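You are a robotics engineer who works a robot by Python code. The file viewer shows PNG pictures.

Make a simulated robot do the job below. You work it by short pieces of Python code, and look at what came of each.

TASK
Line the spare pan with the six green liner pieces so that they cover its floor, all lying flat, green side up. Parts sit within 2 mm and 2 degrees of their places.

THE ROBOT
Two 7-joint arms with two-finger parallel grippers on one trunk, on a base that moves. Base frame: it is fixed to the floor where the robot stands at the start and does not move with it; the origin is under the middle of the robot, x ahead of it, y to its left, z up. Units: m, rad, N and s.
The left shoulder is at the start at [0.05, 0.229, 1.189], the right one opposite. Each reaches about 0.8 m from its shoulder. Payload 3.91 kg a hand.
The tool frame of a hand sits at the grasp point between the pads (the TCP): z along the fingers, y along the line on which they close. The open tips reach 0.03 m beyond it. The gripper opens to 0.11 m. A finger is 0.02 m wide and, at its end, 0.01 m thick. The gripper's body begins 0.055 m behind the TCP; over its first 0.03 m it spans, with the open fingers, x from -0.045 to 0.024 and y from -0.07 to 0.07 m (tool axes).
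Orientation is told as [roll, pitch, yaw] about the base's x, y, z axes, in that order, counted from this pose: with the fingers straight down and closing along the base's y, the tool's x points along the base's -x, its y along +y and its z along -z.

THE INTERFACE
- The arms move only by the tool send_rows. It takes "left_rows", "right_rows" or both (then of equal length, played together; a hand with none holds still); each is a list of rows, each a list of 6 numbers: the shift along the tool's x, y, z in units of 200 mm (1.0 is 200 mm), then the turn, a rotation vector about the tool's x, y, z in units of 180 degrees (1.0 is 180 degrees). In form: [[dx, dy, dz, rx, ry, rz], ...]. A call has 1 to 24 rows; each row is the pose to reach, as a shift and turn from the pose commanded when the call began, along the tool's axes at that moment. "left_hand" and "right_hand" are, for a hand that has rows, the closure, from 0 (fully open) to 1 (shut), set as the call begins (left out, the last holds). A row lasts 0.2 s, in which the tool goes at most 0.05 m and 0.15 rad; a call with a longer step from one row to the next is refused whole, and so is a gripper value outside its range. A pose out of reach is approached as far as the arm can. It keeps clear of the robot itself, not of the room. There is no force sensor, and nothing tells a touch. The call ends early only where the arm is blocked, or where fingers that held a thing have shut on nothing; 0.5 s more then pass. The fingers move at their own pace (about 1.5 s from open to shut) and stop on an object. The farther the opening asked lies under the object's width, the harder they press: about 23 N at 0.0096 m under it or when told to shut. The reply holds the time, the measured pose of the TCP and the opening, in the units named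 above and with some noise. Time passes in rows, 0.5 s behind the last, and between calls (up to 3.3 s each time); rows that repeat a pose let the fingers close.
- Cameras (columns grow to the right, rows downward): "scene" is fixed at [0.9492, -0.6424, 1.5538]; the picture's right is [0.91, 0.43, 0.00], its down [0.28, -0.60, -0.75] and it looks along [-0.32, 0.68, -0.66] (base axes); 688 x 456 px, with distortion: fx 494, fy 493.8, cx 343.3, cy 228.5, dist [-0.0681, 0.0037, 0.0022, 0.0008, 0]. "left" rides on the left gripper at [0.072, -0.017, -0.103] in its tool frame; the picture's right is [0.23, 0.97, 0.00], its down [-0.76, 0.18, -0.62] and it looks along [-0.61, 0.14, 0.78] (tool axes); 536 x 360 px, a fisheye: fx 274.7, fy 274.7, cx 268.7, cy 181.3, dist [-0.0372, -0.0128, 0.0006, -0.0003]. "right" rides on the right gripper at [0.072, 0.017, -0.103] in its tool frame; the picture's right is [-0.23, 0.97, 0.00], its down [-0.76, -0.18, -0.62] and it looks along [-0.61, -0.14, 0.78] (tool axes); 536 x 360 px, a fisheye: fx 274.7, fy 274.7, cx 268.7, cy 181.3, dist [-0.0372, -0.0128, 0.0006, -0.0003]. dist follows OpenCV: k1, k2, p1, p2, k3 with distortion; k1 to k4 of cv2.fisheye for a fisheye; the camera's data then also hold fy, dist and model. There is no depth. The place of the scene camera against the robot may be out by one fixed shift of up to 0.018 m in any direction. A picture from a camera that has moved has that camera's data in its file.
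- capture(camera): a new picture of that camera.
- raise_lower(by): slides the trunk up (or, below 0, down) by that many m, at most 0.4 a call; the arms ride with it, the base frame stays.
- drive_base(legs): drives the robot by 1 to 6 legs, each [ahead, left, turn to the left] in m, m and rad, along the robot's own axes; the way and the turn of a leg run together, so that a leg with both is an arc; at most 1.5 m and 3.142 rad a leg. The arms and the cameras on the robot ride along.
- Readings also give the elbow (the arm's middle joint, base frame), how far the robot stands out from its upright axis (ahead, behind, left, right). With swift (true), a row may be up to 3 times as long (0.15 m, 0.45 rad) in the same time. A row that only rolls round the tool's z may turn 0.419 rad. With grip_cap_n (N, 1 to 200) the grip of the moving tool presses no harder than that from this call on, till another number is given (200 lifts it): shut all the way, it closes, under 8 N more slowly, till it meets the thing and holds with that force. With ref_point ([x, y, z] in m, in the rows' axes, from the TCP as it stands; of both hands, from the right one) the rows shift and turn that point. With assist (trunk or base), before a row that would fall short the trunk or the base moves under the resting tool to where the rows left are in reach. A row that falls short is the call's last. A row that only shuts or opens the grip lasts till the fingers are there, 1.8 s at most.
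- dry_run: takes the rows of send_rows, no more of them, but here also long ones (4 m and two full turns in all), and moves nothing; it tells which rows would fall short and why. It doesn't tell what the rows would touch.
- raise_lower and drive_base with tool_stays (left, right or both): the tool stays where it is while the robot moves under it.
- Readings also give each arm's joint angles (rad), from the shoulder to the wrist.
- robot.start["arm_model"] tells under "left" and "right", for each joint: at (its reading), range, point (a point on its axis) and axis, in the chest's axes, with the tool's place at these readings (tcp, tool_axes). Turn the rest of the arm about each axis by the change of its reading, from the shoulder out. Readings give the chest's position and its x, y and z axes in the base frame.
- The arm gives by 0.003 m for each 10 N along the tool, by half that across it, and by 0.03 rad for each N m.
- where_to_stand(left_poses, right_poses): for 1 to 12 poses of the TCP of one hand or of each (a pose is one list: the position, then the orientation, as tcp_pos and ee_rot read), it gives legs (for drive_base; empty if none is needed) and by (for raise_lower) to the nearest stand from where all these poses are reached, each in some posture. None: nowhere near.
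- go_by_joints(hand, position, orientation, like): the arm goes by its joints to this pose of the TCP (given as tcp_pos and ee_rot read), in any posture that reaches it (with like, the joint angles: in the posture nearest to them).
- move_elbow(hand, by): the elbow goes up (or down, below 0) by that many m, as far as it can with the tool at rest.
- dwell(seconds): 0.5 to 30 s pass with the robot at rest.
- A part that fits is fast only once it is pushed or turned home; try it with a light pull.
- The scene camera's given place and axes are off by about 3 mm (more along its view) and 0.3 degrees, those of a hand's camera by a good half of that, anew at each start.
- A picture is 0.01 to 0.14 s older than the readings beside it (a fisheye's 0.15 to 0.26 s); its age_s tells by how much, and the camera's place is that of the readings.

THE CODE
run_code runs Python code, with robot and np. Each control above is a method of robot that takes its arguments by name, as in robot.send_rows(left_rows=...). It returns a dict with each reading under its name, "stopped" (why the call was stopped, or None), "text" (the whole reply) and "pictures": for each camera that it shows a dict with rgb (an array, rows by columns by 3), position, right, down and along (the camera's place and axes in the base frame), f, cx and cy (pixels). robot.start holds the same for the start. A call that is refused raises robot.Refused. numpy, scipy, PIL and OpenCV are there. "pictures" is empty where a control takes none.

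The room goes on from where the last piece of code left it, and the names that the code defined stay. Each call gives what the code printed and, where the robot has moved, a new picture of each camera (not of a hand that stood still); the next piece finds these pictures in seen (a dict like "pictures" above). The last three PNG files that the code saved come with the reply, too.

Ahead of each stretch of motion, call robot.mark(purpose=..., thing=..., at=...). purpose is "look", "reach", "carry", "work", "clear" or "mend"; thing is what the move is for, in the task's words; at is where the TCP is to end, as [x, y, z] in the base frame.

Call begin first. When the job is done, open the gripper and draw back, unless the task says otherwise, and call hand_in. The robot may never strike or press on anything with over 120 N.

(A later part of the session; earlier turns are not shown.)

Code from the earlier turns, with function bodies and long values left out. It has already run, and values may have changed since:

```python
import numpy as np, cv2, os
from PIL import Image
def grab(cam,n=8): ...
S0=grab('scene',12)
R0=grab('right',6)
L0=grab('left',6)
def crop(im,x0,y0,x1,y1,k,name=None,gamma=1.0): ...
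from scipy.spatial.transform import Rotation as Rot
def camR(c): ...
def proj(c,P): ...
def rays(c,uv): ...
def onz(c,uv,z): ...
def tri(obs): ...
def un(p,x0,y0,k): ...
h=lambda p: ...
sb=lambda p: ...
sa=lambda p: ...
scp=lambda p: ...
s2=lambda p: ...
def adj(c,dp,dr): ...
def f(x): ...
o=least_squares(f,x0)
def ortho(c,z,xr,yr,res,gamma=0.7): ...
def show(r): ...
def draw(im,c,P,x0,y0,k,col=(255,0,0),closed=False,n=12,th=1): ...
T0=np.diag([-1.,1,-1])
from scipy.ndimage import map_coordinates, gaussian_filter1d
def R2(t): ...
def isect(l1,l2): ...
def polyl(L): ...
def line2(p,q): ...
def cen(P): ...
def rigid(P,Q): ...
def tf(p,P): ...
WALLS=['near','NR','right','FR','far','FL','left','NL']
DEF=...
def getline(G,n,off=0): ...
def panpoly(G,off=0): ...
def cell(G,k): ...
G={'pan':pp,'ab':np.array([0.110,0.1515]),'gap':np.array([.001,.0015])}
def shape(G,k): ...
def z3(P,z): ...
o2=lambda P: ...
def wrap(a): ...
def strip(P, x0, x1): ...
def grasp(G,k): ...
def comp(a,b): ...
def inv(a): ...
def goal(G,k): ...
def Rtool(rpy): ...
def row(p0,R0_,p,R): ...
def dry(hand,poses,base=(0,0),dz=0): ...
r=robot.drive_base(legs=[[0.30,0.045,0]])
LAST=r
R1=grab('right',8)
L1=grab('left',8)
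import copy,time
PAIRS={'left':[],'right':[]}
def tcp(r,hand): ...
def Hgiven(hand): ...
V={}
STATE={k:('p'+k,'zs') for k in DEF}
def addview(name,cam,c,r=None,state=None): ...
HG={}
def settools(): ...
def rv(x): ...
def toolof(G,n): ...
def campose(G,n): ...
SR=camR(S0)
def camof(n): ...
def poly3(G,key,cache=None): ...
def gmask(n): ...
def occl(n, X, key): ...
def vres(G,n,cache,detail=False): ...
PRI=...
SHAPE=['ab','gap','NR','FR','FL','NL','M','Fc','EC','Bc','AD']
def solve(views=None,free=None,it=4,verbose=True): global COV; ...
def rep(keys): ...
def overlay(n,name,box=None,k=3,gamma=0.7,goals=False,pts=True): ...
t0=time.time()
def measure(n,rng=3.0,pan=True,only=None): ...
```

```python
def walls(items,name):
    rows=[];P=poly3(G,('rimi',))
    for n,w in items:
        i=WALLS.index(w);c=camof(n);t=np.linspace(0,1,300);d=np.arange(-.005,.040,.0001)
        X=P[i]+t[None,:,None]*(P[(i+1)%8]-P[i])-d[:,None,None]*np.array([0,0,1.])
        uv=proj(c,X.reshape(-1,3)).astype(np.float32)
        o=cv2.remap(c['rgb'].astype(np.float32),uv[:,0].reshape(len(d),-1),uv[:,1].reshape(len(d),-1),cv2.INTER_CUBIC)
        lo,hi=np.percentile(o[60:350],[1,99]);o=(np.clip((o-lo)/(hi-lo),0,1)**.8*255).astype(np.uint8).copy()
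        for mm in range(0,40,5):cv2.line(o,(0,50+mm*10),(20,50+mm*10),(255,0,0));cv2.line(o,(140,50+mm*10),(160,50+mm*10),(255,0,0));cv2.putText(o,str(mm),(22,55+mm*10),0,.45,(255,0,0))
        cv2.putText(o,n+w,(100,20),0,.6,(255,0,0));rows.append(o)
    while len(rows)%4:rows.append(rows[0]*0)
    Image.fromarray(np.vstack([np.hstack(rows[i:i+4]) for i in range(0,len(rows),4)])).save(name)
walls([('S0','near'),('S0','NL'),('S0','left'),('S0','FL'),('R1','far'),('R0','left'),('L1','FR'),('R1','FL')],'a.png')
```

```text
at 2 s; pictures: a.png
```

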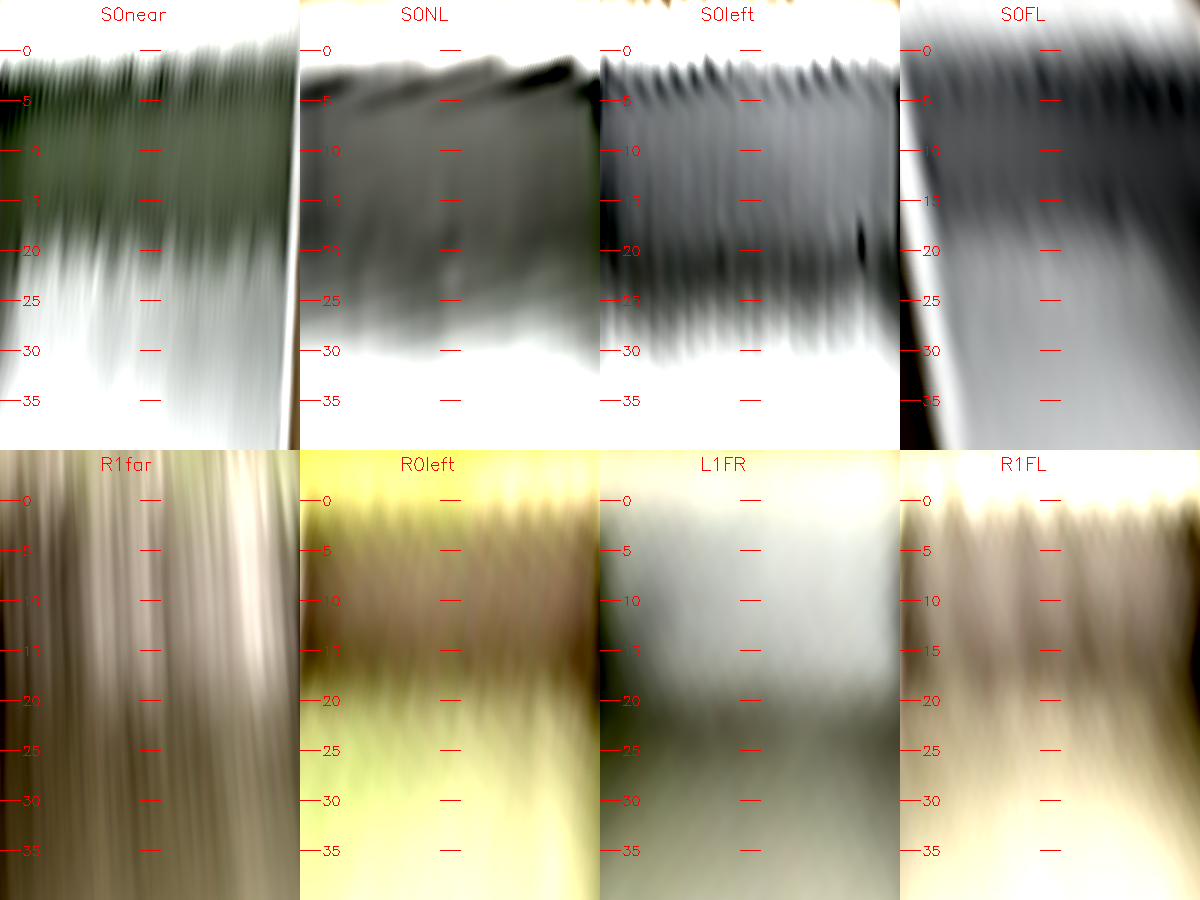

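```python
G['zf'][0]=G['zr'][0]-.0195
from scipy.interpolate import BSpline
def rpy(R): return Rot.from_matrix(R@T0).as_euler('xyz')
def p6(p,R): return np.r_[p,rpy(R)]
CMD={'left':p6(*V['L1']['T']),'right':p6(*V['R1']['T'])};print(CMD)
def path(q0,way,v=0.2,w=0.65,nmin=3,n=None):
    C=np.array([q0]+list(way),float);k=min(2,len(C)-1)
    kn=np.r_[[0]*k,np.linspace(0,1,len(C)-k+1),[1]*k];Q=BSpline(kn,C,k)(np.linspace(0,1,600))
    d=np.diff(Q,axis=0);cost=np.maximum(np.linalg.norm(d[:,:3],axis=1)/v,np.linalg.norm(d[:,3:],axis=1)/w);s=np.r_[0,np.cumsum(cost)]+np.arange(600)*1e-12
    if n is None:n=max(nmin,int(np.ceil(s[-1]/.2+2.6)))
    i=np.arange(n);sp=np.minimum(1,np.minimum((i+1)/3,(n-i)/3.6));u=np.cumsum(sp)/sp.sum()*s[-1]
    return np.array([np.interp(u,s,Q[:,j]) for j in range(6)]).T
def clo(w): return float(np.clip(1-w/0.11,0,1))
def play(paths,grip=None,dryrun=False,**kw):
    global LAST
    n=len(next(iter(paths.values())))
    for s in range(0,n,24):
        a=dict(kw)
        for hd,Q in paths.items():
            p0=CMD[hd][:3];Ra=Rtool(CMD[hd][3:]);a[hd+'_rows']=[[float(x) for x in row(p0,Ra,q[:3],Rtool(q[3:]))] for q in Q[s:s+24]]
            if grip and hd in grip and s==0:a[hd+'_hand']=clo(grip[hd])
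        if dryrun: print(n,robot.dry_run(**{k:v for k,v in a.items() if k.endswith('rows')})['text']);return
        r=robot.send_rows(**a);LAST=r
        for hd,Q in paths.items():CMD[hd]=np.array(Q[s:s+24][-1])
        extra=[k for k in r if k not in robot.start]
        if r['stopped']:print(r['text']);raise RuntimeError('stopped: '+str(r['stopped']))
        if extra:print({k:r[k] for k in extra})
    for hd in paths:
        m=np.r_[r[hd+'_tcp_pos'],r[hd+'_ee_rot']];e=m-CMD[hd];e[3:]=wrap(e[3:])
        print(hd,'t',r['time'],'n',n,'at',m,'err',(e*1000).round(1),'w',r[hd+'_gripper_width'],'elbow',r[hd+'_elbow'],'q',r[hd+'_joint angles'],'chest z',r['chest position'][2])
    return r
def go(hand,way,grip=None,v=.2,w=.65,nmin=3,**kw): return play({hand:path(CMD[hand],way,v,w,nmin)},{hand:grip} if grip is not None else None,**kw)
def go2(wl,wr,grip=None,v=.2,w=.65,**kw):
    n=max(len(path(CMD['left'],wl,v,w)),len(path(CMD['right'],wr,v,w)))
    return play({'left':path(CMD['left'],wl,v,w,n=n),'right':path(CMD['right'],wr,v,w,n=n)},grip,**kw)
def Q6(p,z,near=0): return np.array([p[0],p[1],z,0,0,near+wrap(p[2]-near)])
def look(name,cam,n=10,state=None): return addview(name,cam,grab(cam,n),LAST,state)
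gB,wB=grasp(G,'B');pk=comp(G['pB'],gB)
robot.mark(purpose='reach',thing='green liner piece (near left corner)',at=[pk[0],pk[1],0.905])
go2([[0.74,0.44,1.08,0,0,-0.2]],[Q6(pk,1.03),Q6(pk,0.945)])
look('R2','right');look('L2','left')
for rg in(4,1.5):
    for n in('R2','L2'):measure(n,rg if n=='R2' else min(rg,2))
    solve()
REP=['cscene','cleft','cright','bleft','bright','pan','ab','gap','zs','zr','wt','th']
rep(REP+['pB','vR2','vL2']);overlay('R2','a.png');overlay('L2','b.png')
```

```text
{'left': array([ 0.6178,  0.2027,  1.1466,  0.0004, -0.    , -0.0015]), 'right': array([ 0.6755, -0.1434,  1.1594, -0.0018,  0.0005, -0.003 ])}
{"left joints allow a turn about the tool's z of": [3.142, -2.618], "right joints allow a turn about the tool's z of": [5.76, 0.0]}
left t 4.8 n 10 at [ 0.7404  0.44    1.0798  0.003  -0.005  -0.199 ] err [ 0.4  0.  -0.2  3.  -5.   1. ] w 0.1099 elbow [0.4702, 0.5596, 1.2064] q [1.674, 1.244, -1.445, 1.719, 1.635, -1.784, 0.286] chest z 1.1894
right t 4.8 n 10 at [ 0.8202 -0.2646  0.9441  0.002  -0.001   0.302 ] err [ 0.8  1.2 -0.9  2.  -1.   0.9] w 0.1098 elbow [0.5613, -0.4146, 1.1629] q [1.438, 0.892, -1.552, 1.48, -1.646, 1.478, -2.852] chest z 1.1894
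rms {'S0': (0.47, 147), 'R0': (0.49, 50), 'L0': (0.17, 16), 'R1': (0.46, 113), 'L1': (0.57, 129), 'R2': (0.51, 48), 'L2': (0.54, 46)}
rms {'S0': (0.46, 147), 'R0': (0.5, 50), 'L0': (0.18, 16), 'R1': (0.45, 113), 'L1': (0.58, 129), 'R2': (0.49, 48), 'L2': (0.52, 51)}
cscene [ 6.48 -8.87  5.01 -3.7   7.09  1.5 ] +- [1.52 1.49 1.68 0.7  0.77 1.18]
cleft [-0.19 -1.53  0.17 -0.03  1.24 -2.62] +- [1.15 1.25 1.43 0.85 1.34 1.21]
cright [-0.52 -0.06  0.03  2.29 -0.01 -2.16] +- [1.21 1.21 1.43 0.84 0.98 1.19]
bleft [-221.04  101.01  242.45] +- [73.99 86.64 94.08]
bright [-175.55   85.04  202.3 ] +- [77.82 77.91 80.9 ]
pan [638.87  70.29 -29.74] +- [1.12 1.15 1.67]
ab [110.35 150.67] +- [0.29 0.33]
gap [0.75 0.95] +- [0.38 0.36]
zs [881.54] +- [1.5]
zr [883.15] +- [1.53]
wt [5.15] +- [0.32]
th [5.83] +- [0.45]
pB [ 808.43 -265.71 1975.38] +- [1.17 1.21 1.82]
vR2 [ 0.36  0.01 -0.47 -1.37  0.36 -1.2 ] +- [0.34 0.34 0.31 0.75 0.93 0.78]
vL2 [ 0.13 -0.28 -0.34  0.04  0.65  0.78] +- [0.35 0.35 0.33 0.74 0.91 0.76]
at 5 s; pictures: scene, right, left, a.png, b.png
```

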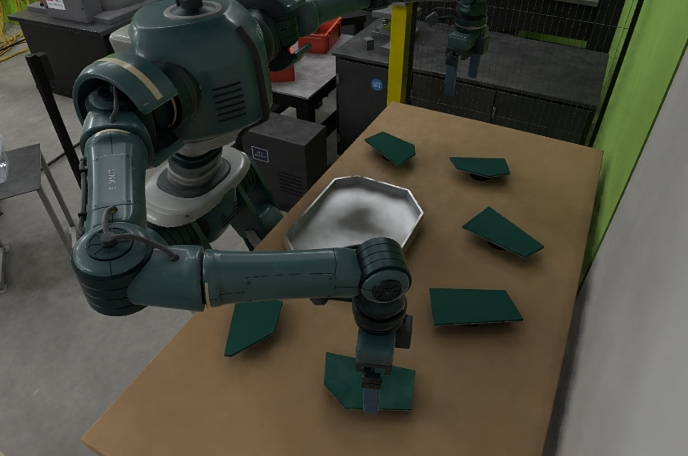

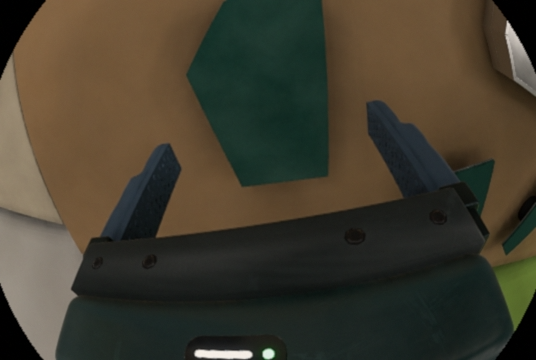

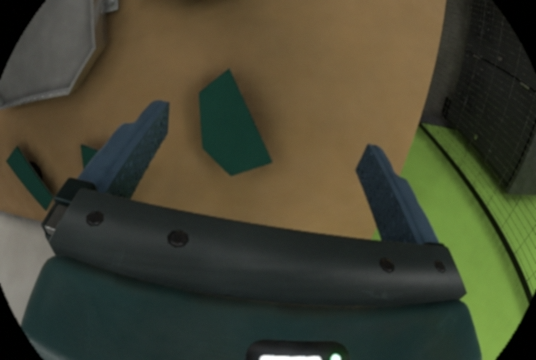

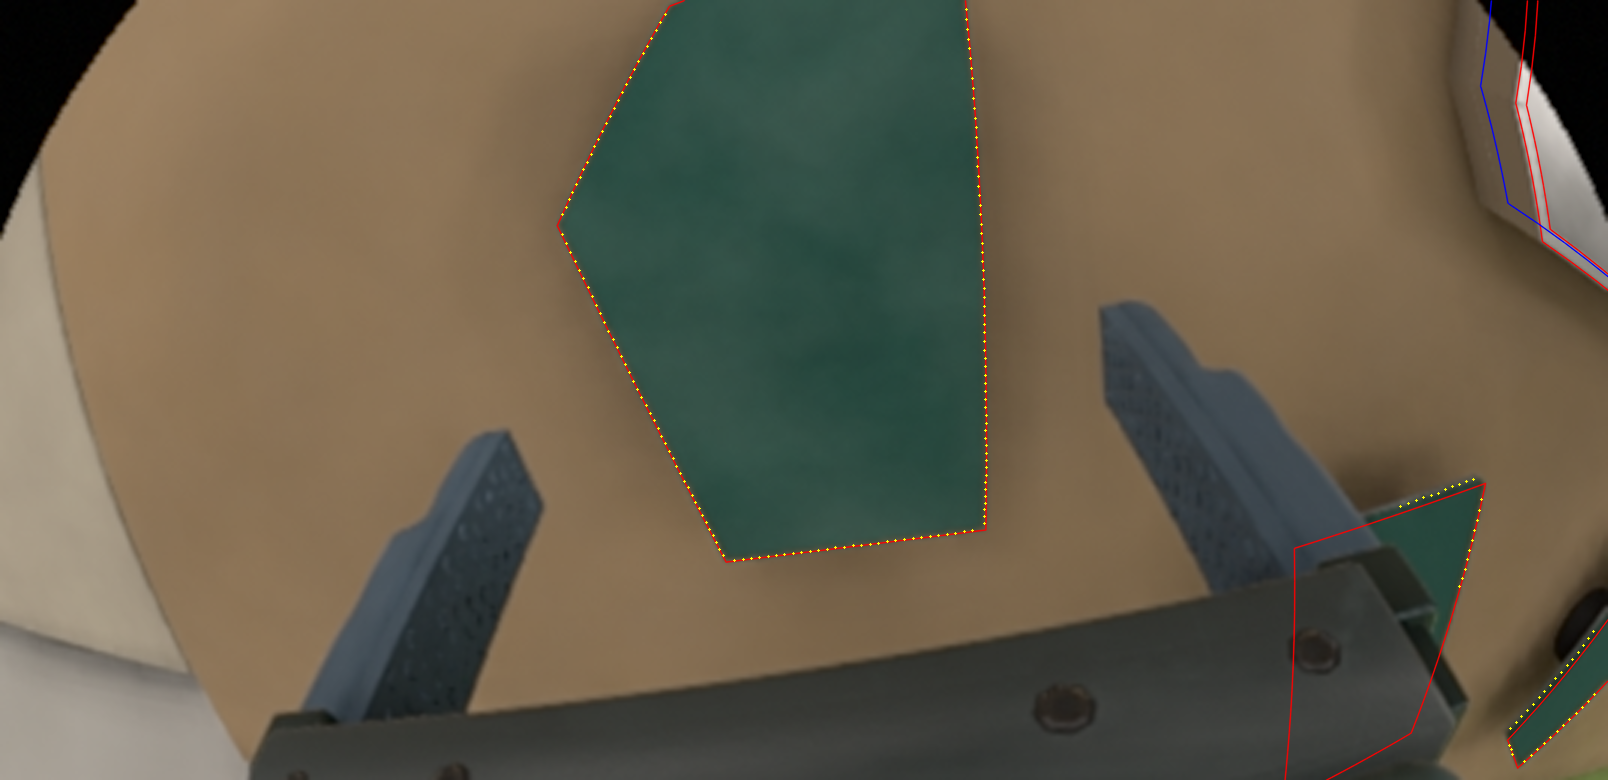

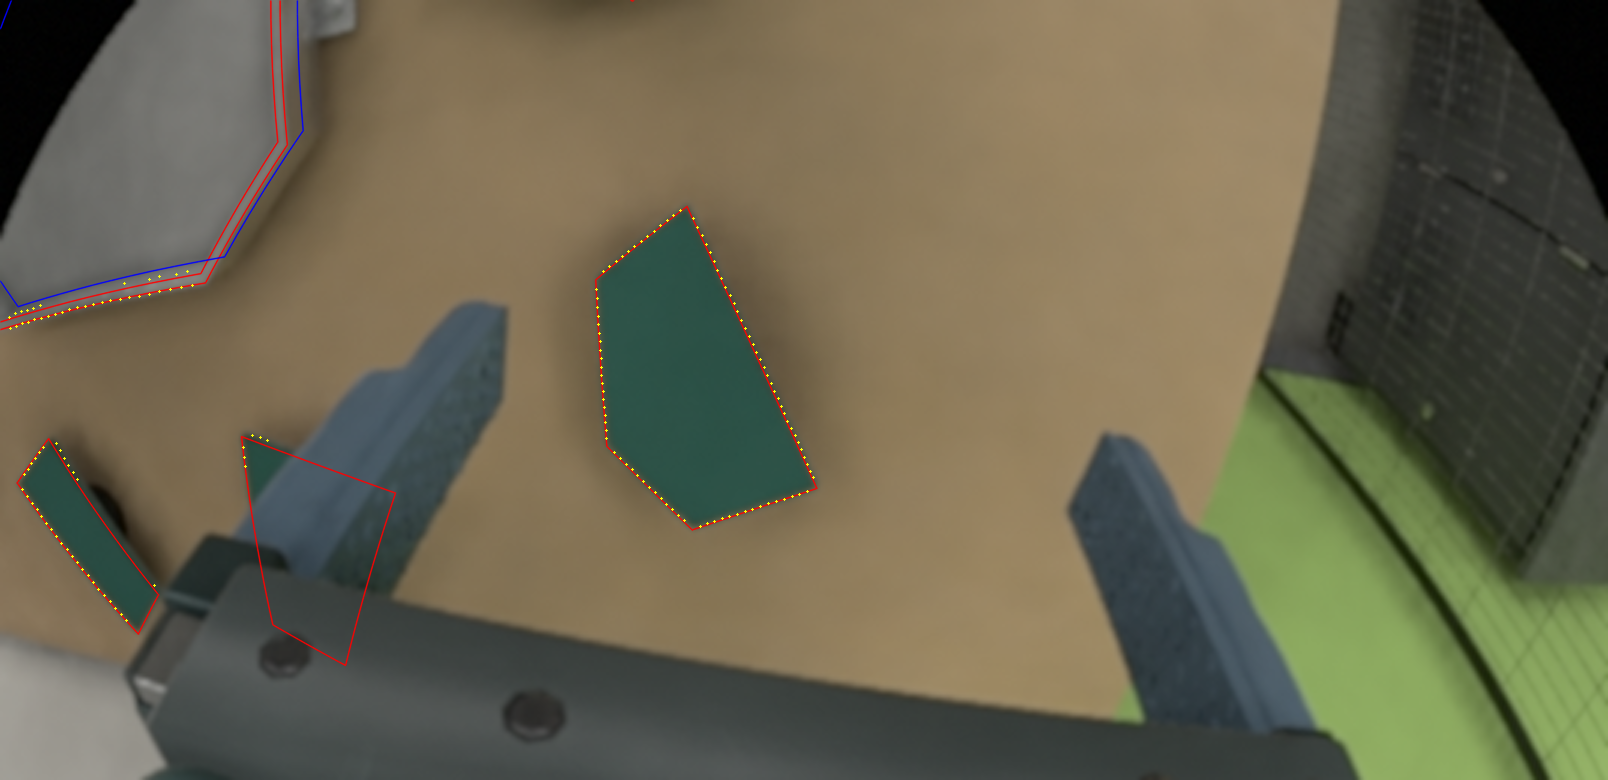

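```python
def toolcam(n):
    c=camof(n);p,R=toolof(G,n);q=dict(c);q['position']=R.T@(c['position']-p)
    for k in('right','down','along'):q[k]=R.T@c[k]
    return q
def fingerview(n,name,z=0.03,res=0.00006):
    c=toolcam(n);w=V[n]['w']/2;outs=[]
    for sg in(-1,1):
        xr=(-.025,.025);yr=(sg*w-.022,sg*w+.022);im=ortho(c,z,xr,yr,res,0.55).copy()
        f=lambda x,y:(int(round((yr[1]-y)/res)),int(round((xr[1]-x)/res)))
        for x in(-.01,.01):cv2.drawMarker(im,f(x,sg*w),(255,0,0),0,34,1)
        outs.append(im[:,::-1])
    Image.fromarray(np.hstack(outs)).save(name)
for n,px in(('R2',[(509,431),(544,506),(1099,306),(1106,401)]),('L2',[(508,306),(503,401),(1105,433),(1067,511)])):
    c=toolcam(n);print(n,c['position'],HG[V[n]['cam']][0])
    for z in(.03,.027,.025):print(z,(onz(c,[h(p) for p in px],z)[:,:2]*1000).round(1).tolist())
fingerview('R2','a.png');fingerview('L2','b.png')
addview('S3','scene',grab('scene',4));c=camof('S3');del V['S3']
im=crop(c['rgb'],335,345,410,425,14,None,0.5).copy();p,R=toolof(G,'R2')
for sg in(1,-1):
    for yy in(.055,.065):draw(im,c,np.array([[.01,sg*yy,-.01],[.01,sg*yy,.03],[-.01,sg*yy,.03],[-.01,sg*yy,-.01]])@R.T+p,335,345,14)
im2=crop(c['rgb'],435,30,490,110,14,None,0.5).copy();p,R=toolof(G,'L2')
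for sg in(1,-1):
    for yy in(.055,.065):draw(im2,c,np.array([[.01,sg*yy,-.01],[.01,sg*yy,.03],[-.01,sg*yy,.03],[-.01,sg*yy,-.01]])@R.T+p,435,30,14)
Image.fromarray(np.hstack([im,im2])).save('c.png')
```

```text
R2 [ 0.0721  0.0168 -0.1028] [ 0.0726  0.0169 -0.1029]
0.03 [[9.6, -57.6], [-9.1, -57.8], [10.4, 56.1], [-9.7, 56.5]]
0.027 [[11.0, -55.9], [-7.3, -56.1], [11.8, 55.2], [-7.8, 55.6]]
0.025 [[11.9, -54.8], [-6.0, -55.0], [12.8, 54.6], [-6.6, 55.0]]
L2 [ 0.0725 -0.0165 -0.1034] [ 0.0727 -0.015  -0.1036]
0.03 [[10.5, -57.4], [-9.6, -57.3], [10.3, 58.2], [-9.3, 58.1]]
0.027 [[11.9, -56.5], [-7.8, -56.4], [11.7, 56.5], [-7.5, 56.4]]
0.025 [[12.9, -55.9], [-6.5, -55.8], [12.6, 55.4], [-6.2, 55.3]]
at 5 s; pictures: a.png, b.png, c.png
```

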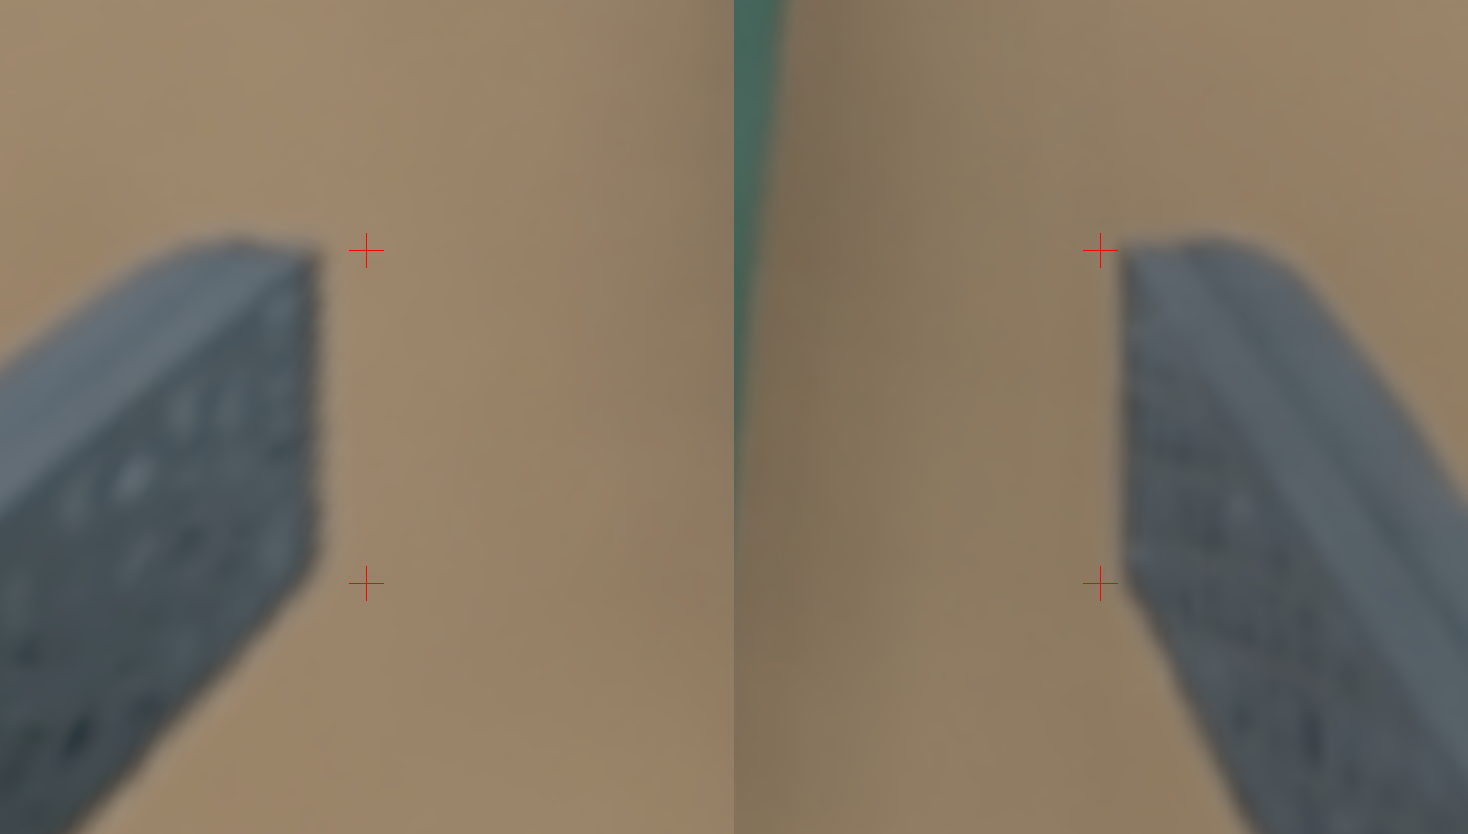

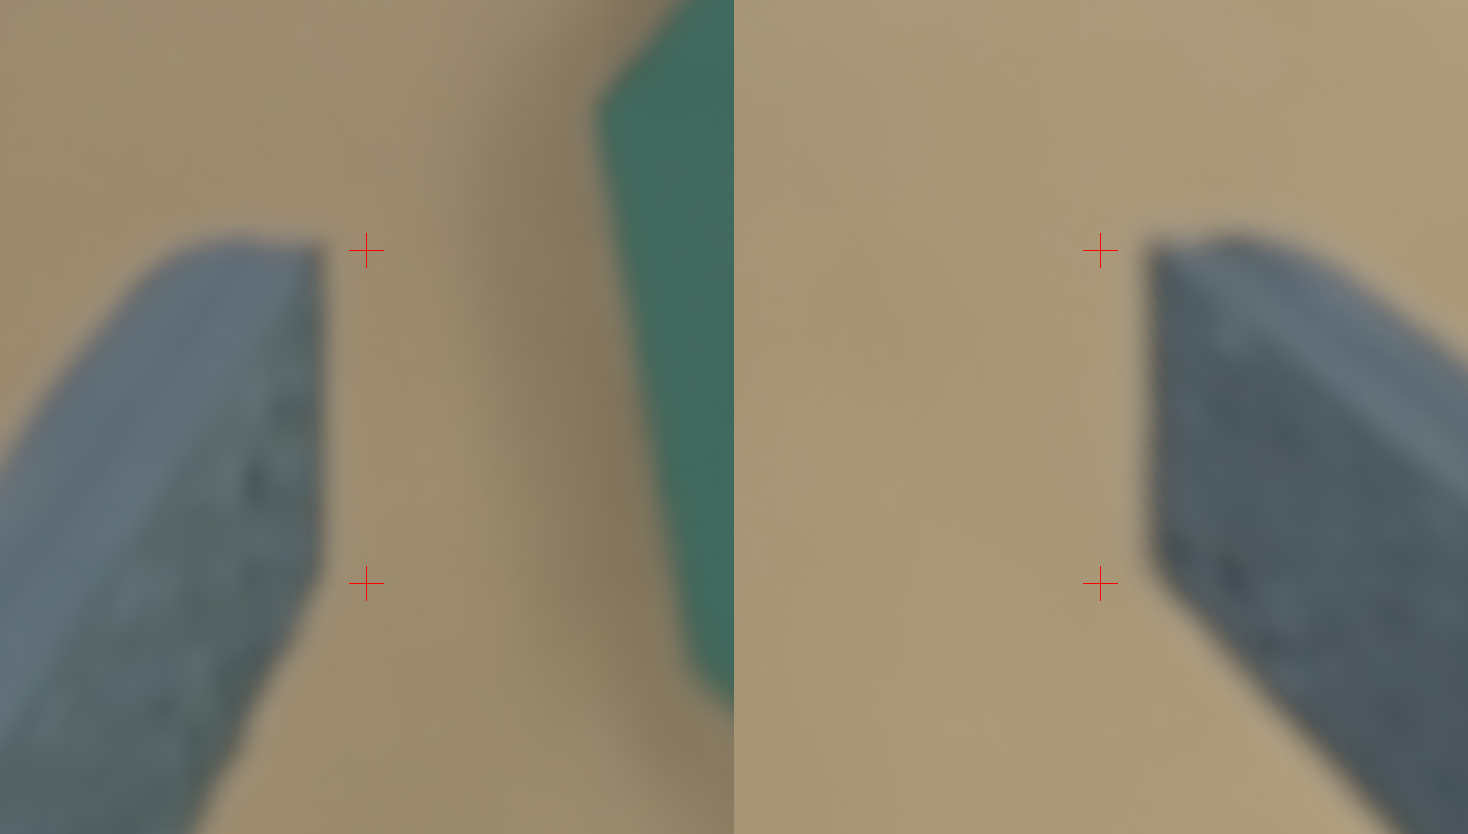

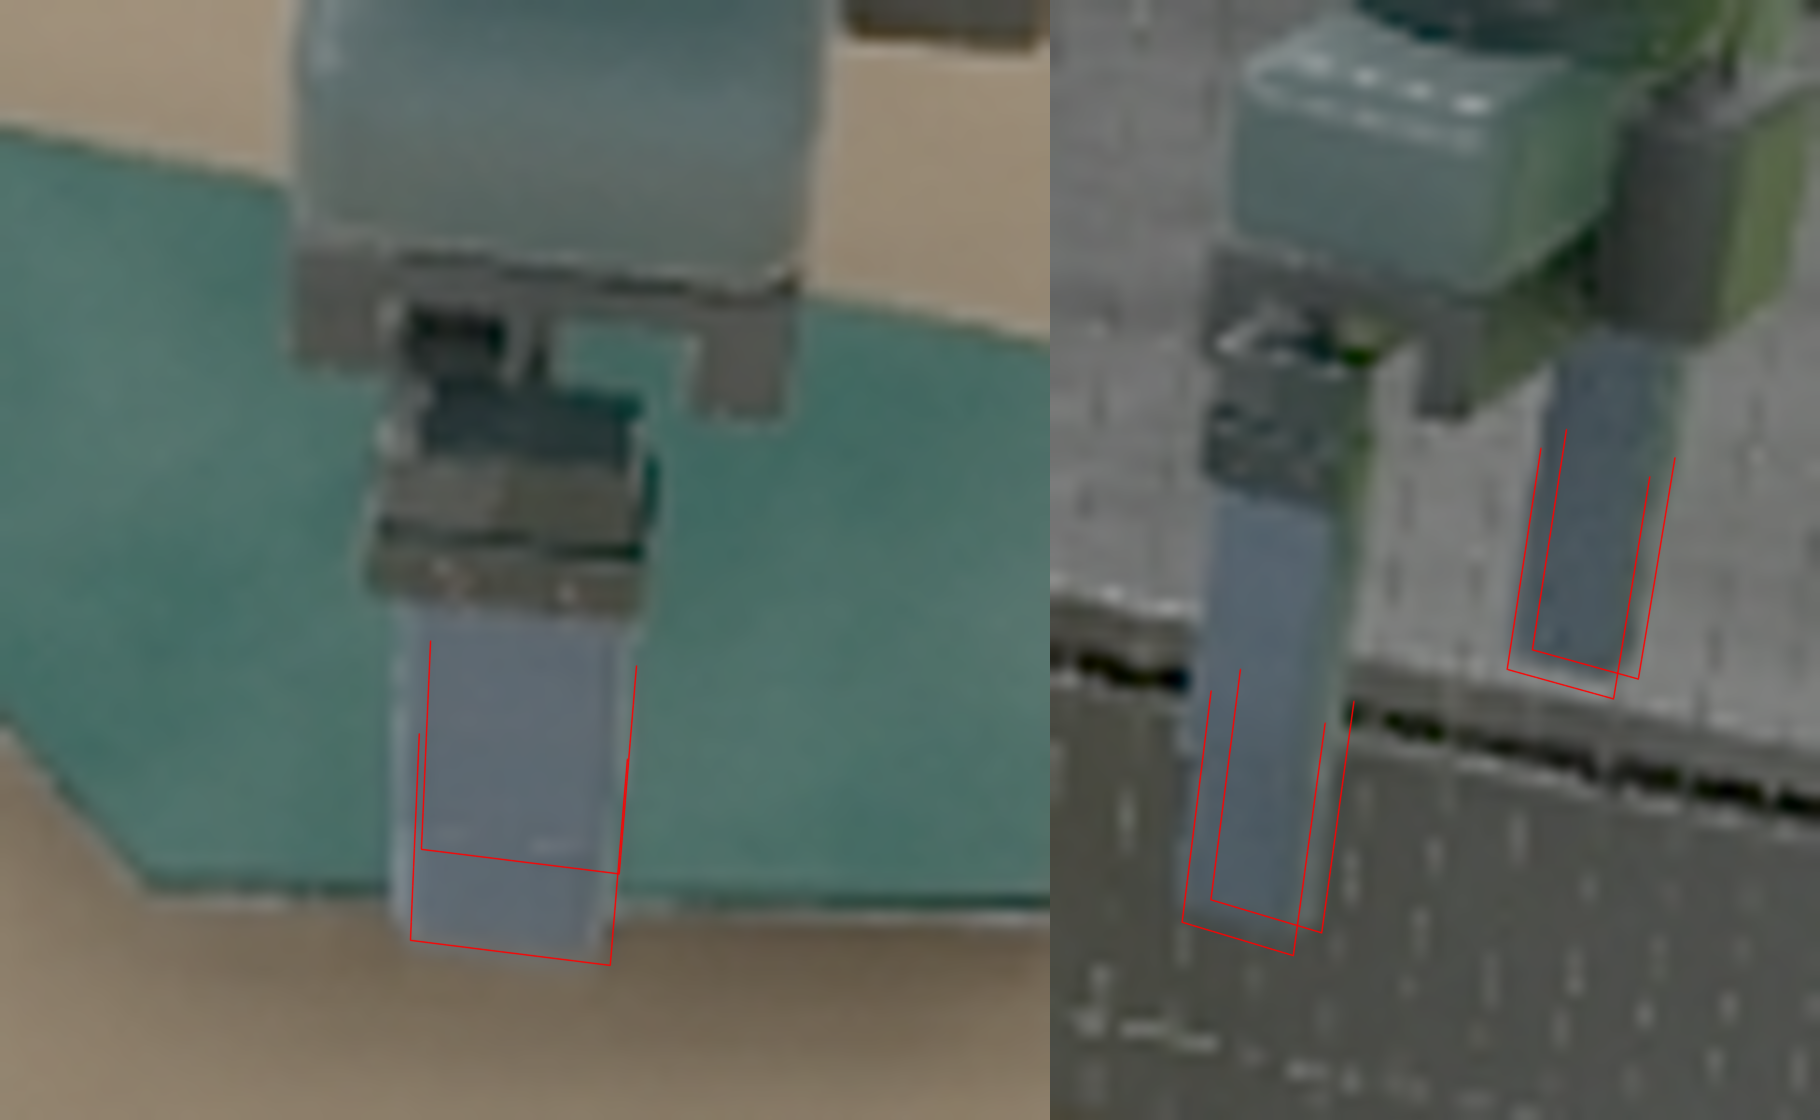

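```python
gB,wB=grasp(G,'B');pk=comp(G['pB'],gB);print(wB)
ERR={'left':np.zeros(6),'right':np.zeros(6)}
def seterr(n):
    hd=V[n]['cam'];e=p6(*toolof(G,n))-CMD[hd];e[3:]=wrap(e[3:]);ERR[hd]=e;print('err',hd,(e*1000).round(1))
seterr('R2')
go('right',[Q6(pk,G['zs'][0]+.03-.007)-ERR['right']],grip=0.094,v=.08)
look('R3','right')
for rg in(3,1.5): measure('R3',rg);solve(verbose=False)
seterr('R3');print(p6(*toolof(G,'R3')),comp(G['pB'],gB));rep(REP)
overlay('R3','a.png');fingerview('R3','b.png')
```

```text
0.08256677042242494
err right [ 0.9  1.1 -1.6 -0.9  0.8 -1.2]
{"right joints allow a turn about the tool's z of": [5.76, 0.0]}
right t 6.5 n 6 at [ 0.8195 -0.2666  0.9052  0.002  -0.001   0.302 ] err [ 1.7  0.5 -0.9  1.1 -0.2  1.1] w 0.0941 elbow [0.5636, -0.4112, 1.1492] q [1.37, 0.881, -1.571, 1.454, -1.679, 1.403, -2.862] chest z 1.1894
err right [ 1.4  0.4 -0.7 -0.6  0.4 -1. ]
[ 0.8191 -0.2667  0.9054  0.0003 -0.0003  0.2999] [ 0.818  -0.2659  0.3002]
cscene [ 5.67 -8.69  4.62 -3.41  7.    1.7 ] +- [1.49 1.43 1.67 0.69 0.77 1.17]
cleft [ 0.49 -1.63  0.14  0.13  1.31 -2.8 ] +- [1.11 1.21 1.43 0.84 1.33 1.2 ]
cright [-0.14 -0.55  0.03  1.88 -0.05 -2.85] +- [1.17 1.17 1.43 0.8  0.92 1.16]
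bleft [-205.38   99.31  242.37] +- [72.63 85.43 94.08]
bright [-152.04   85.04  202.91] +- [76.35 76.31 80.88]
pan [638.15  70.26 -29.41] +- [1.07 1.11 1.66]
ab [110.32 150.66] +- [0.28 0.32]
gap [0.81 1.04] +- [0.38 0.36]
zs [881.7] +- [1.48]
zr [883.26] +- [1.51]
wt [5.15] +- [0.32]
th [6.05] +- [0.41]
at 6 s; pictures: scene, right, a.png, b.png
```

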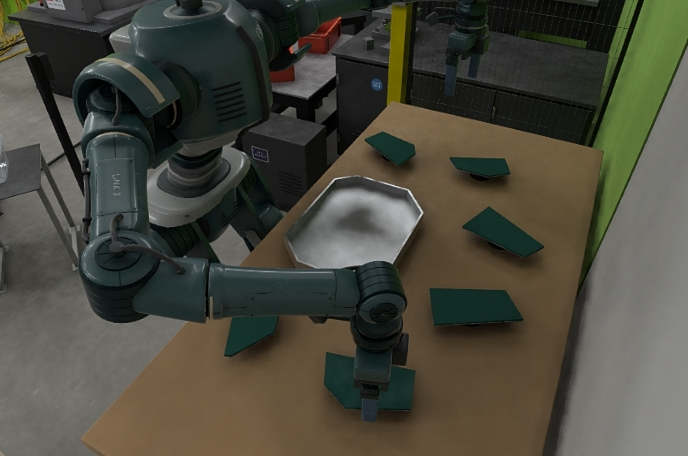

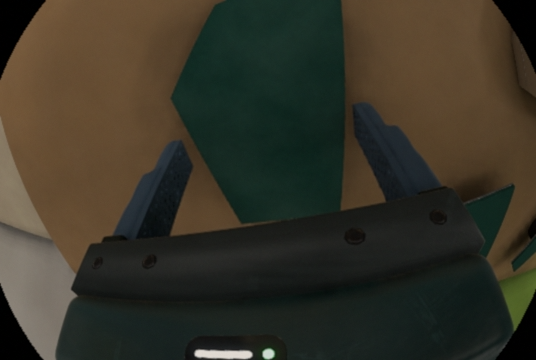

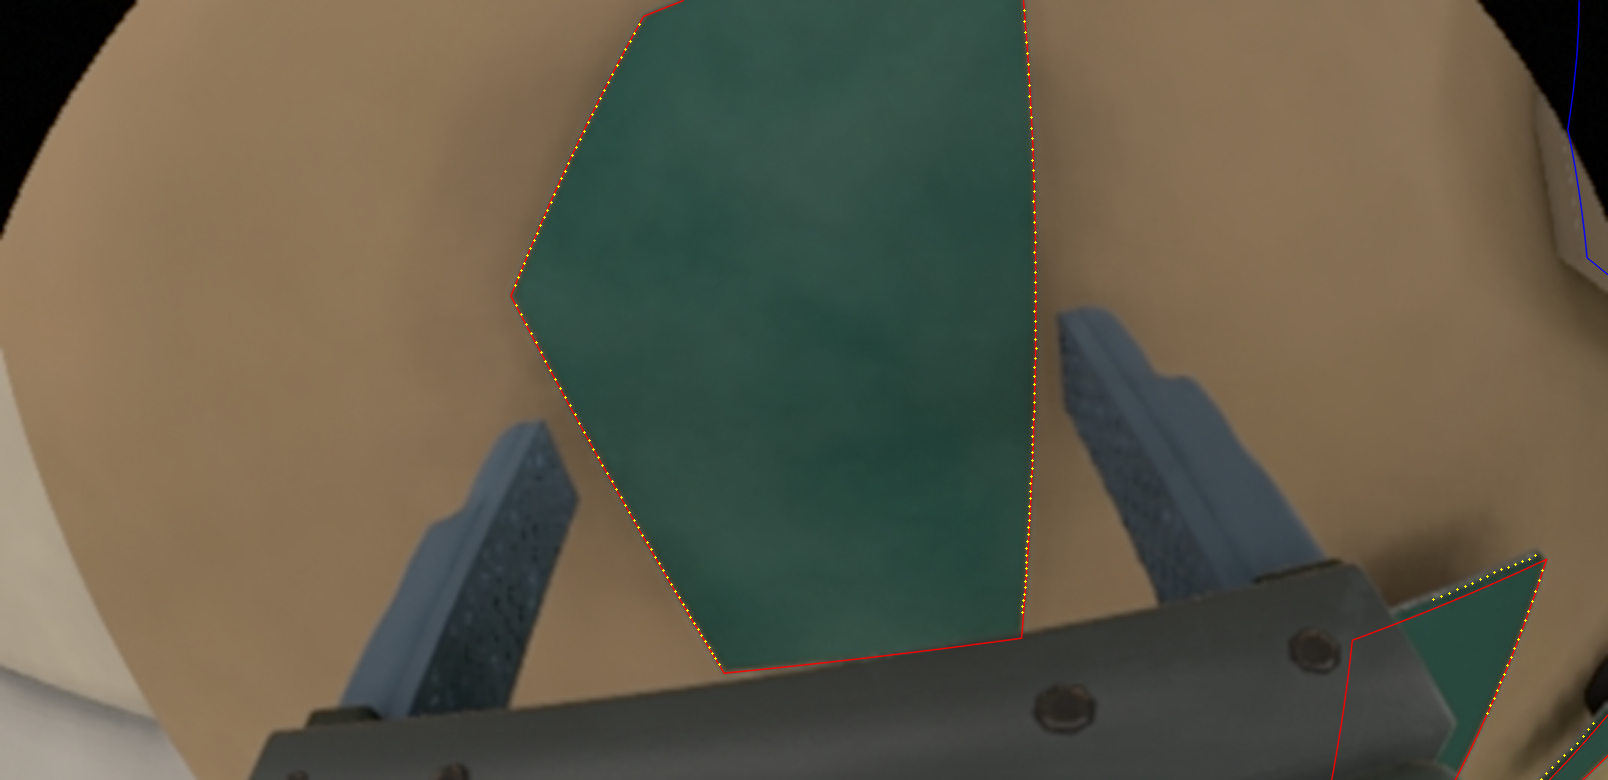

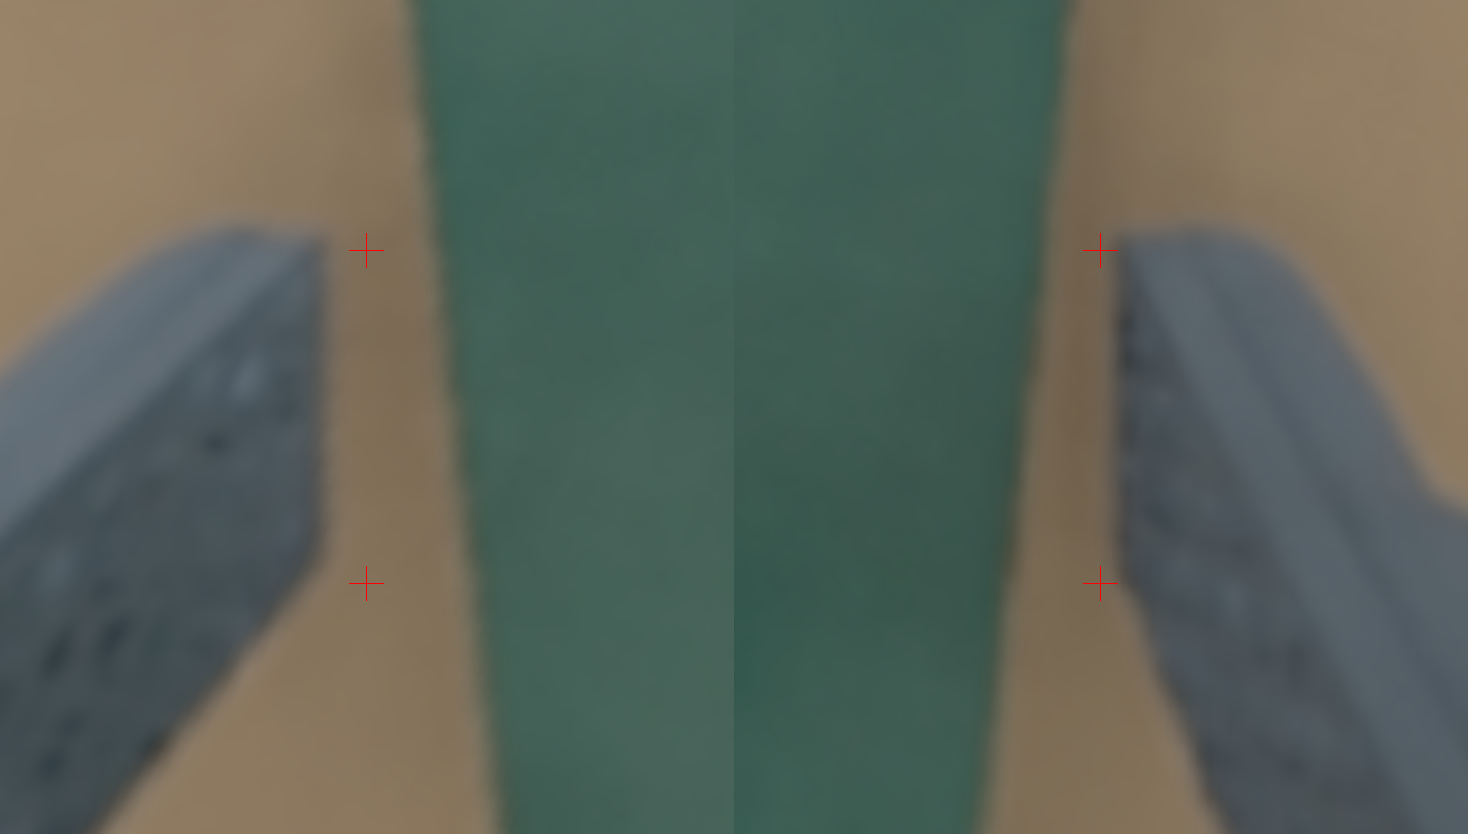

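```python
def tipedges(n,z=0.03):
    c=toolcam(n);w=V[n]['w']/2;out=[]
    for sg in(-1,1):
        ys=np.arange(-.003,.007,.00005);xs=np.linspace(-.005,.008,30)
        X,Y=np.meshgrid(xs,sg*(w+ys),indexing='ij');uv=proj(c,np.c_[X.ravel(),Y.ravel(),np.full(X.size,z)])
        pr=map_coordinates(c['rgb'][...,0],[uv[:,1],uv[:,0]],order=3).reshape(X.shape).mean(0)
        g=-gaussian_filter1d(pr,3,order=1);wv=np.clip(g-.4*g.max(),0,None);out.append(sg*(w+(wv*ys).sum()/wv.sum()))
    return np.array(out)
for n in('R0','R1','R2','R3','L1','L2'):
    e=tipedges(n);print(n,V[n]['w'],e*1000,(e[1]-e[0])*1000,(e[1]-e[0])/V[n]['w'])
addview('S3','scene',grab('scene',4));c=camof('S3');del V['S3']
outs=[]
for cc,n,box in((camof('S0'),'R0',(85,90,185,190)),(camof('S0'),'L0',(195,10,275,110))):
    im=crop(cc['rgb'],*box,9,None,0.5).copy();p,R=toolof(G,n)
    for sg in(1,-1):
        for yy in(.055,.065):draw(im,cc,np.array([[.01,sg*yy,-.01],[.01,sg*yy,.03],[-.01,sg*yy,.03],[-.01,sg*yy,-.01]])@R.T+p,box[0],box[1],9)
    outs.append(im)
Image.fromarray(np.hstack(outs)).save('c.png')
```

```text
R0 0.1098 [-57.6165  56.0501] 113.66656341837114 1.0352146030817044
R1 0.1098 [-57.6001  56.0151] 113.61522402738211 1.0347470312147733
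R2 0.1098 [-57.6334  56.0278] 113.66114625362434 1.0351652664264512
R3 0.0941 [-49.4872  47.8352] 97.32231343846972 1.0342435009401671
L1 0.1099 [-57.4231  57.5058] 114.92889035051083 1.0457587838990976
L2 0.1099 [-57.4413  57.5187] 114.96002135767878 1.0460420505703256
at 6 s; pictures: c.png
```

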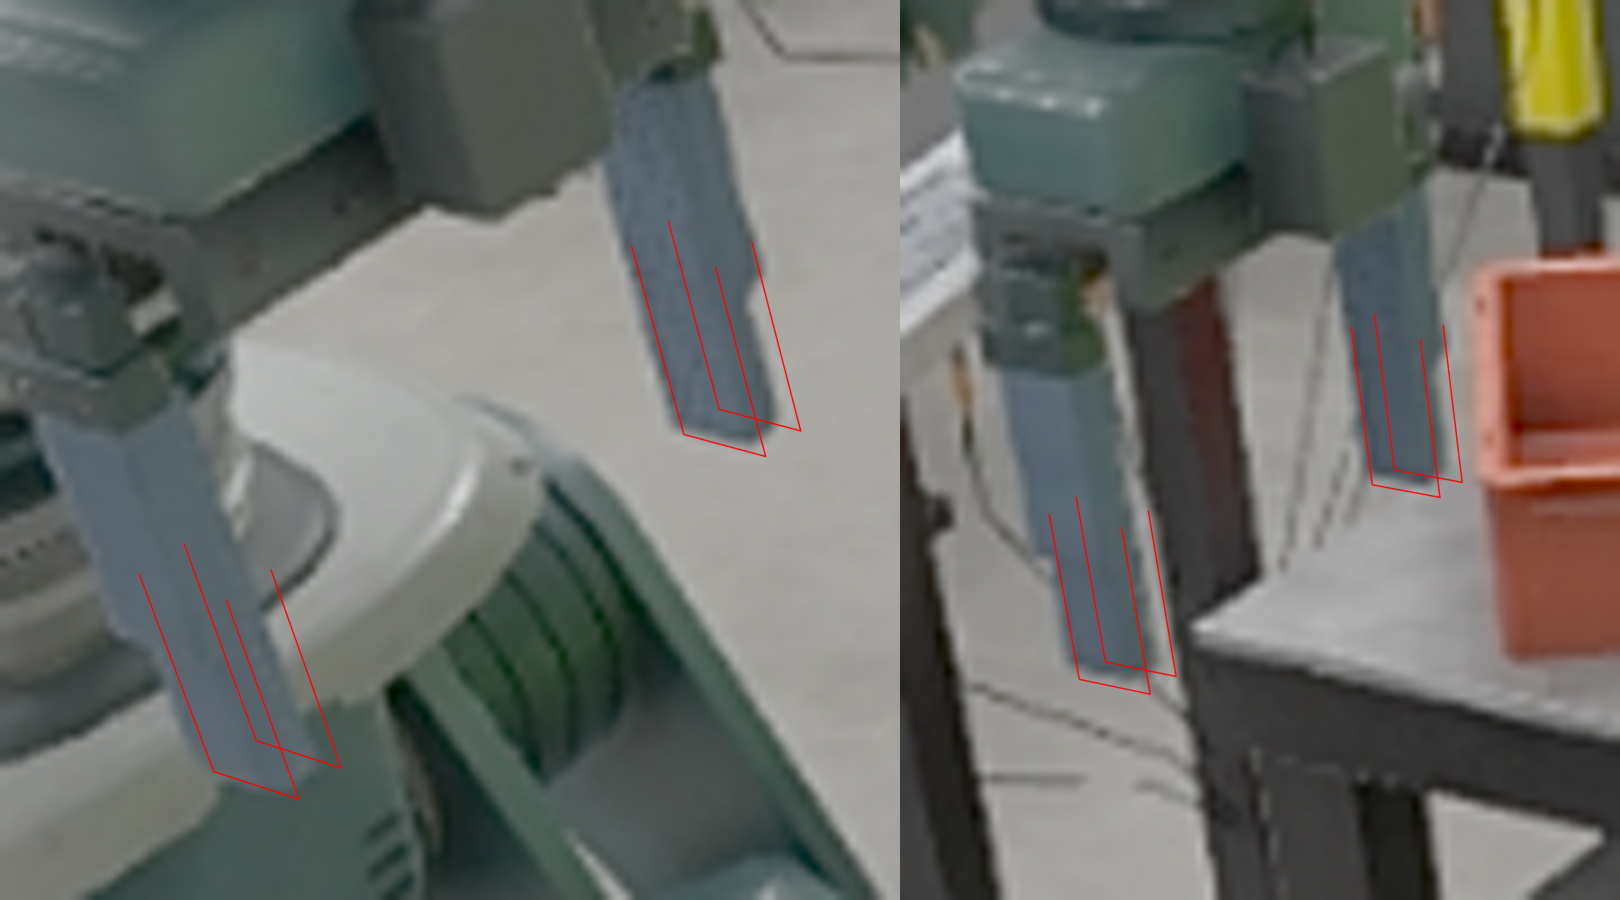

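```python
G['tip']=np.array([.026,.009]);PRI['tip']=(np.array([.027,.0095]),np.array([.002,.001]))
if 'tip' not in SHAPE:SHAPE.append('tip')
def addfing(n,px=None):
    c=toolcam(n);e=tipedges(n);Rc=camR(c);F=[]
    for sg,y in zip((-1,1),e):
        d=np.array([.0015,y,.03])-c['position'];F.append((Rc.T@d,1,sg,.00008))
    if px:
        for p,s in zip(px,(1,-1,1,-1)):F.append((Rc.T@rays(c,h(p))[0],0,s,.0004))
    V[n]['fing']=F
_vres=vres
def vres(G,n,cache,detail=False):
    r=_vres(G,n,cache,detail);v=V[n]
    if detail or 'fing' not in v:return r
    hp,hR=HG[v['cam']];d=G['c'+v['cam']];p=hp+d[:3];R=rv(d[3:])@hR;o=[]
    for D,ax,s,sg in v['fing']:
        D=R@D;X=p+D*(G['tip'][0]-p[2])/D[2];o.append((X[ax]-s*(v['w']/2 if ax else G['tip'][1]))/sg)
    return np.r_[r,o]
addfing('R2',[(509,431),(544,506),(1099,306),(1106,401)]);addfing('L2',[(508,306),(503,401),(1105,433),(1067,511)]);addfing('R3',[(544,421),(579,499),(1057,314),(1066,408)])
solve(it=12);rep(REP+['tip'])
gB,wB=grasp(G,'B');pk=comp(G['pB'],gB);seterr('R3')
q=Q6(pk,G['zs'][0]+G['tip'][0]-.006)-ERR['right'];print(wB,(q-CMD['right'])*1000)
assert np.abs(q-CMD['right'])[:3].max()<.007
go('right',[q],nmin=2,v=.08)
def grip(hand,w,**kw): return play({hand:np.array([CMD[hand]])},{hand:w},**kw)
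grip('right',0.0,grip_cap_n=15)
def newstate(k,name,p,z=None):
    G[name]=np.array(p,float);STATE[k]=(name,z or 'zs')
newstate('B','hB0',np.r_[G['pB'],G['zs'],0,0]);look('R4','right')
for rg in(4,1.5): measure('R4',rg);solve(['R4'],['vR4','hB0'])
rep(['pB','zs','hB0']);print(tipedges('R4',G['tip'][0]));overlay('R4','a.png');fingerview('R4','b.png',G['tip'][0])
```

```text
rms {'S0': (0.48, 147), 'R0': (0.63, 50), 'L0': (0.21, 16), 'R1': (0.5, 113), 'L1': (0.57, 129), 'R2': (0.47, 54), 'L2': (0.59, 57), 'R3': (0.42, 42)}
cscene [ 8.18 -7.29  3.7  -3.46  6.63  1.33] +- [0.91 0.48 1.43 0.62 0.75 0.8 ]
cleft [-3.46 -0.79  1.47  0.83  0.54 -2.  ] +- [0.26 0.15 1.15 0.79 1.16 0.88]
cright [-3.49 -0.31  0.1   1.94 -0.23 -2.67] +- [0.19 0.13 1.15 0.73 0.9  0.85]
bleft [-225.74  103.78  240.42] +- [71.22 85.21 94.2 ]
bright [-94.7   61.64 202.24] +- [75.11 75.23 80.86]
pan [641.7   70.83 -29.59] +- [0.29 0.23 1.44]
ab [110.18 150.42] +- [0.24 0.24]
gap [0.91 1.06] +- [0.37 0.35]
zs [881.76] +- [1.2]
zr [883.13] +- [1.21]
wt [5.15] +- [0.32]
th [6.17] +- [0.41]
tip [25.55  9.43] +- [1.15 0.12]
err right [ 1.4  0.  -0.8 -0.7  0.4 -0.9]
0.08224600584749416 [ 1.8902  2.0634 -4.0217 -0.2688  0.3294 -0.2932]
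{"right joints allow a turn about the tool's z of": [5.76, 0.0]}
right t 7.7 n 3 at [ 0.821  -0.263   0.9003  0.002  -0.001   0.302 ] err [ 1.3  2.  -1.8  1.3 -0.6  1.4] w 0.0941 elbow [0.5639, -0.4093, 1.1476] q [1.365, 0.871, -1.573, 1.443, -1.682, 1.396, -2.861] chest z 1.1894
{"right joints allow a turn about the tool's z of": [5.76, 0.0]}
right t 8.7 n 1 at [ 0.821  -0.2631  0.9004  0.002  -0.001   0.302 ] err [ 1.3  1.9 -1.7  1.3 -0.6  1.4] w 0.0812 elbow [0.563, -0.412, 1.145] q [1.365, 0.871, -1.573, 1.443, -1.682, 1.396, -2.861] chest z 1.1894
rms {'R4': (0.38, 37)}
rms {'R4': (0.39, 37)}
pB [ 810.69 -264.99 1975.75] +- [0.]
zs [881.76] +- [0.]
hB0 [ 811.07 -264.58 1975.18  881.47   -1.18    0.12] +- [ 0.32  0.36  1.09  0.3  10.54  3.95]
[-0.0414  0.0391]
at 9 s; pictures: scene, right, a.png, b.png
```

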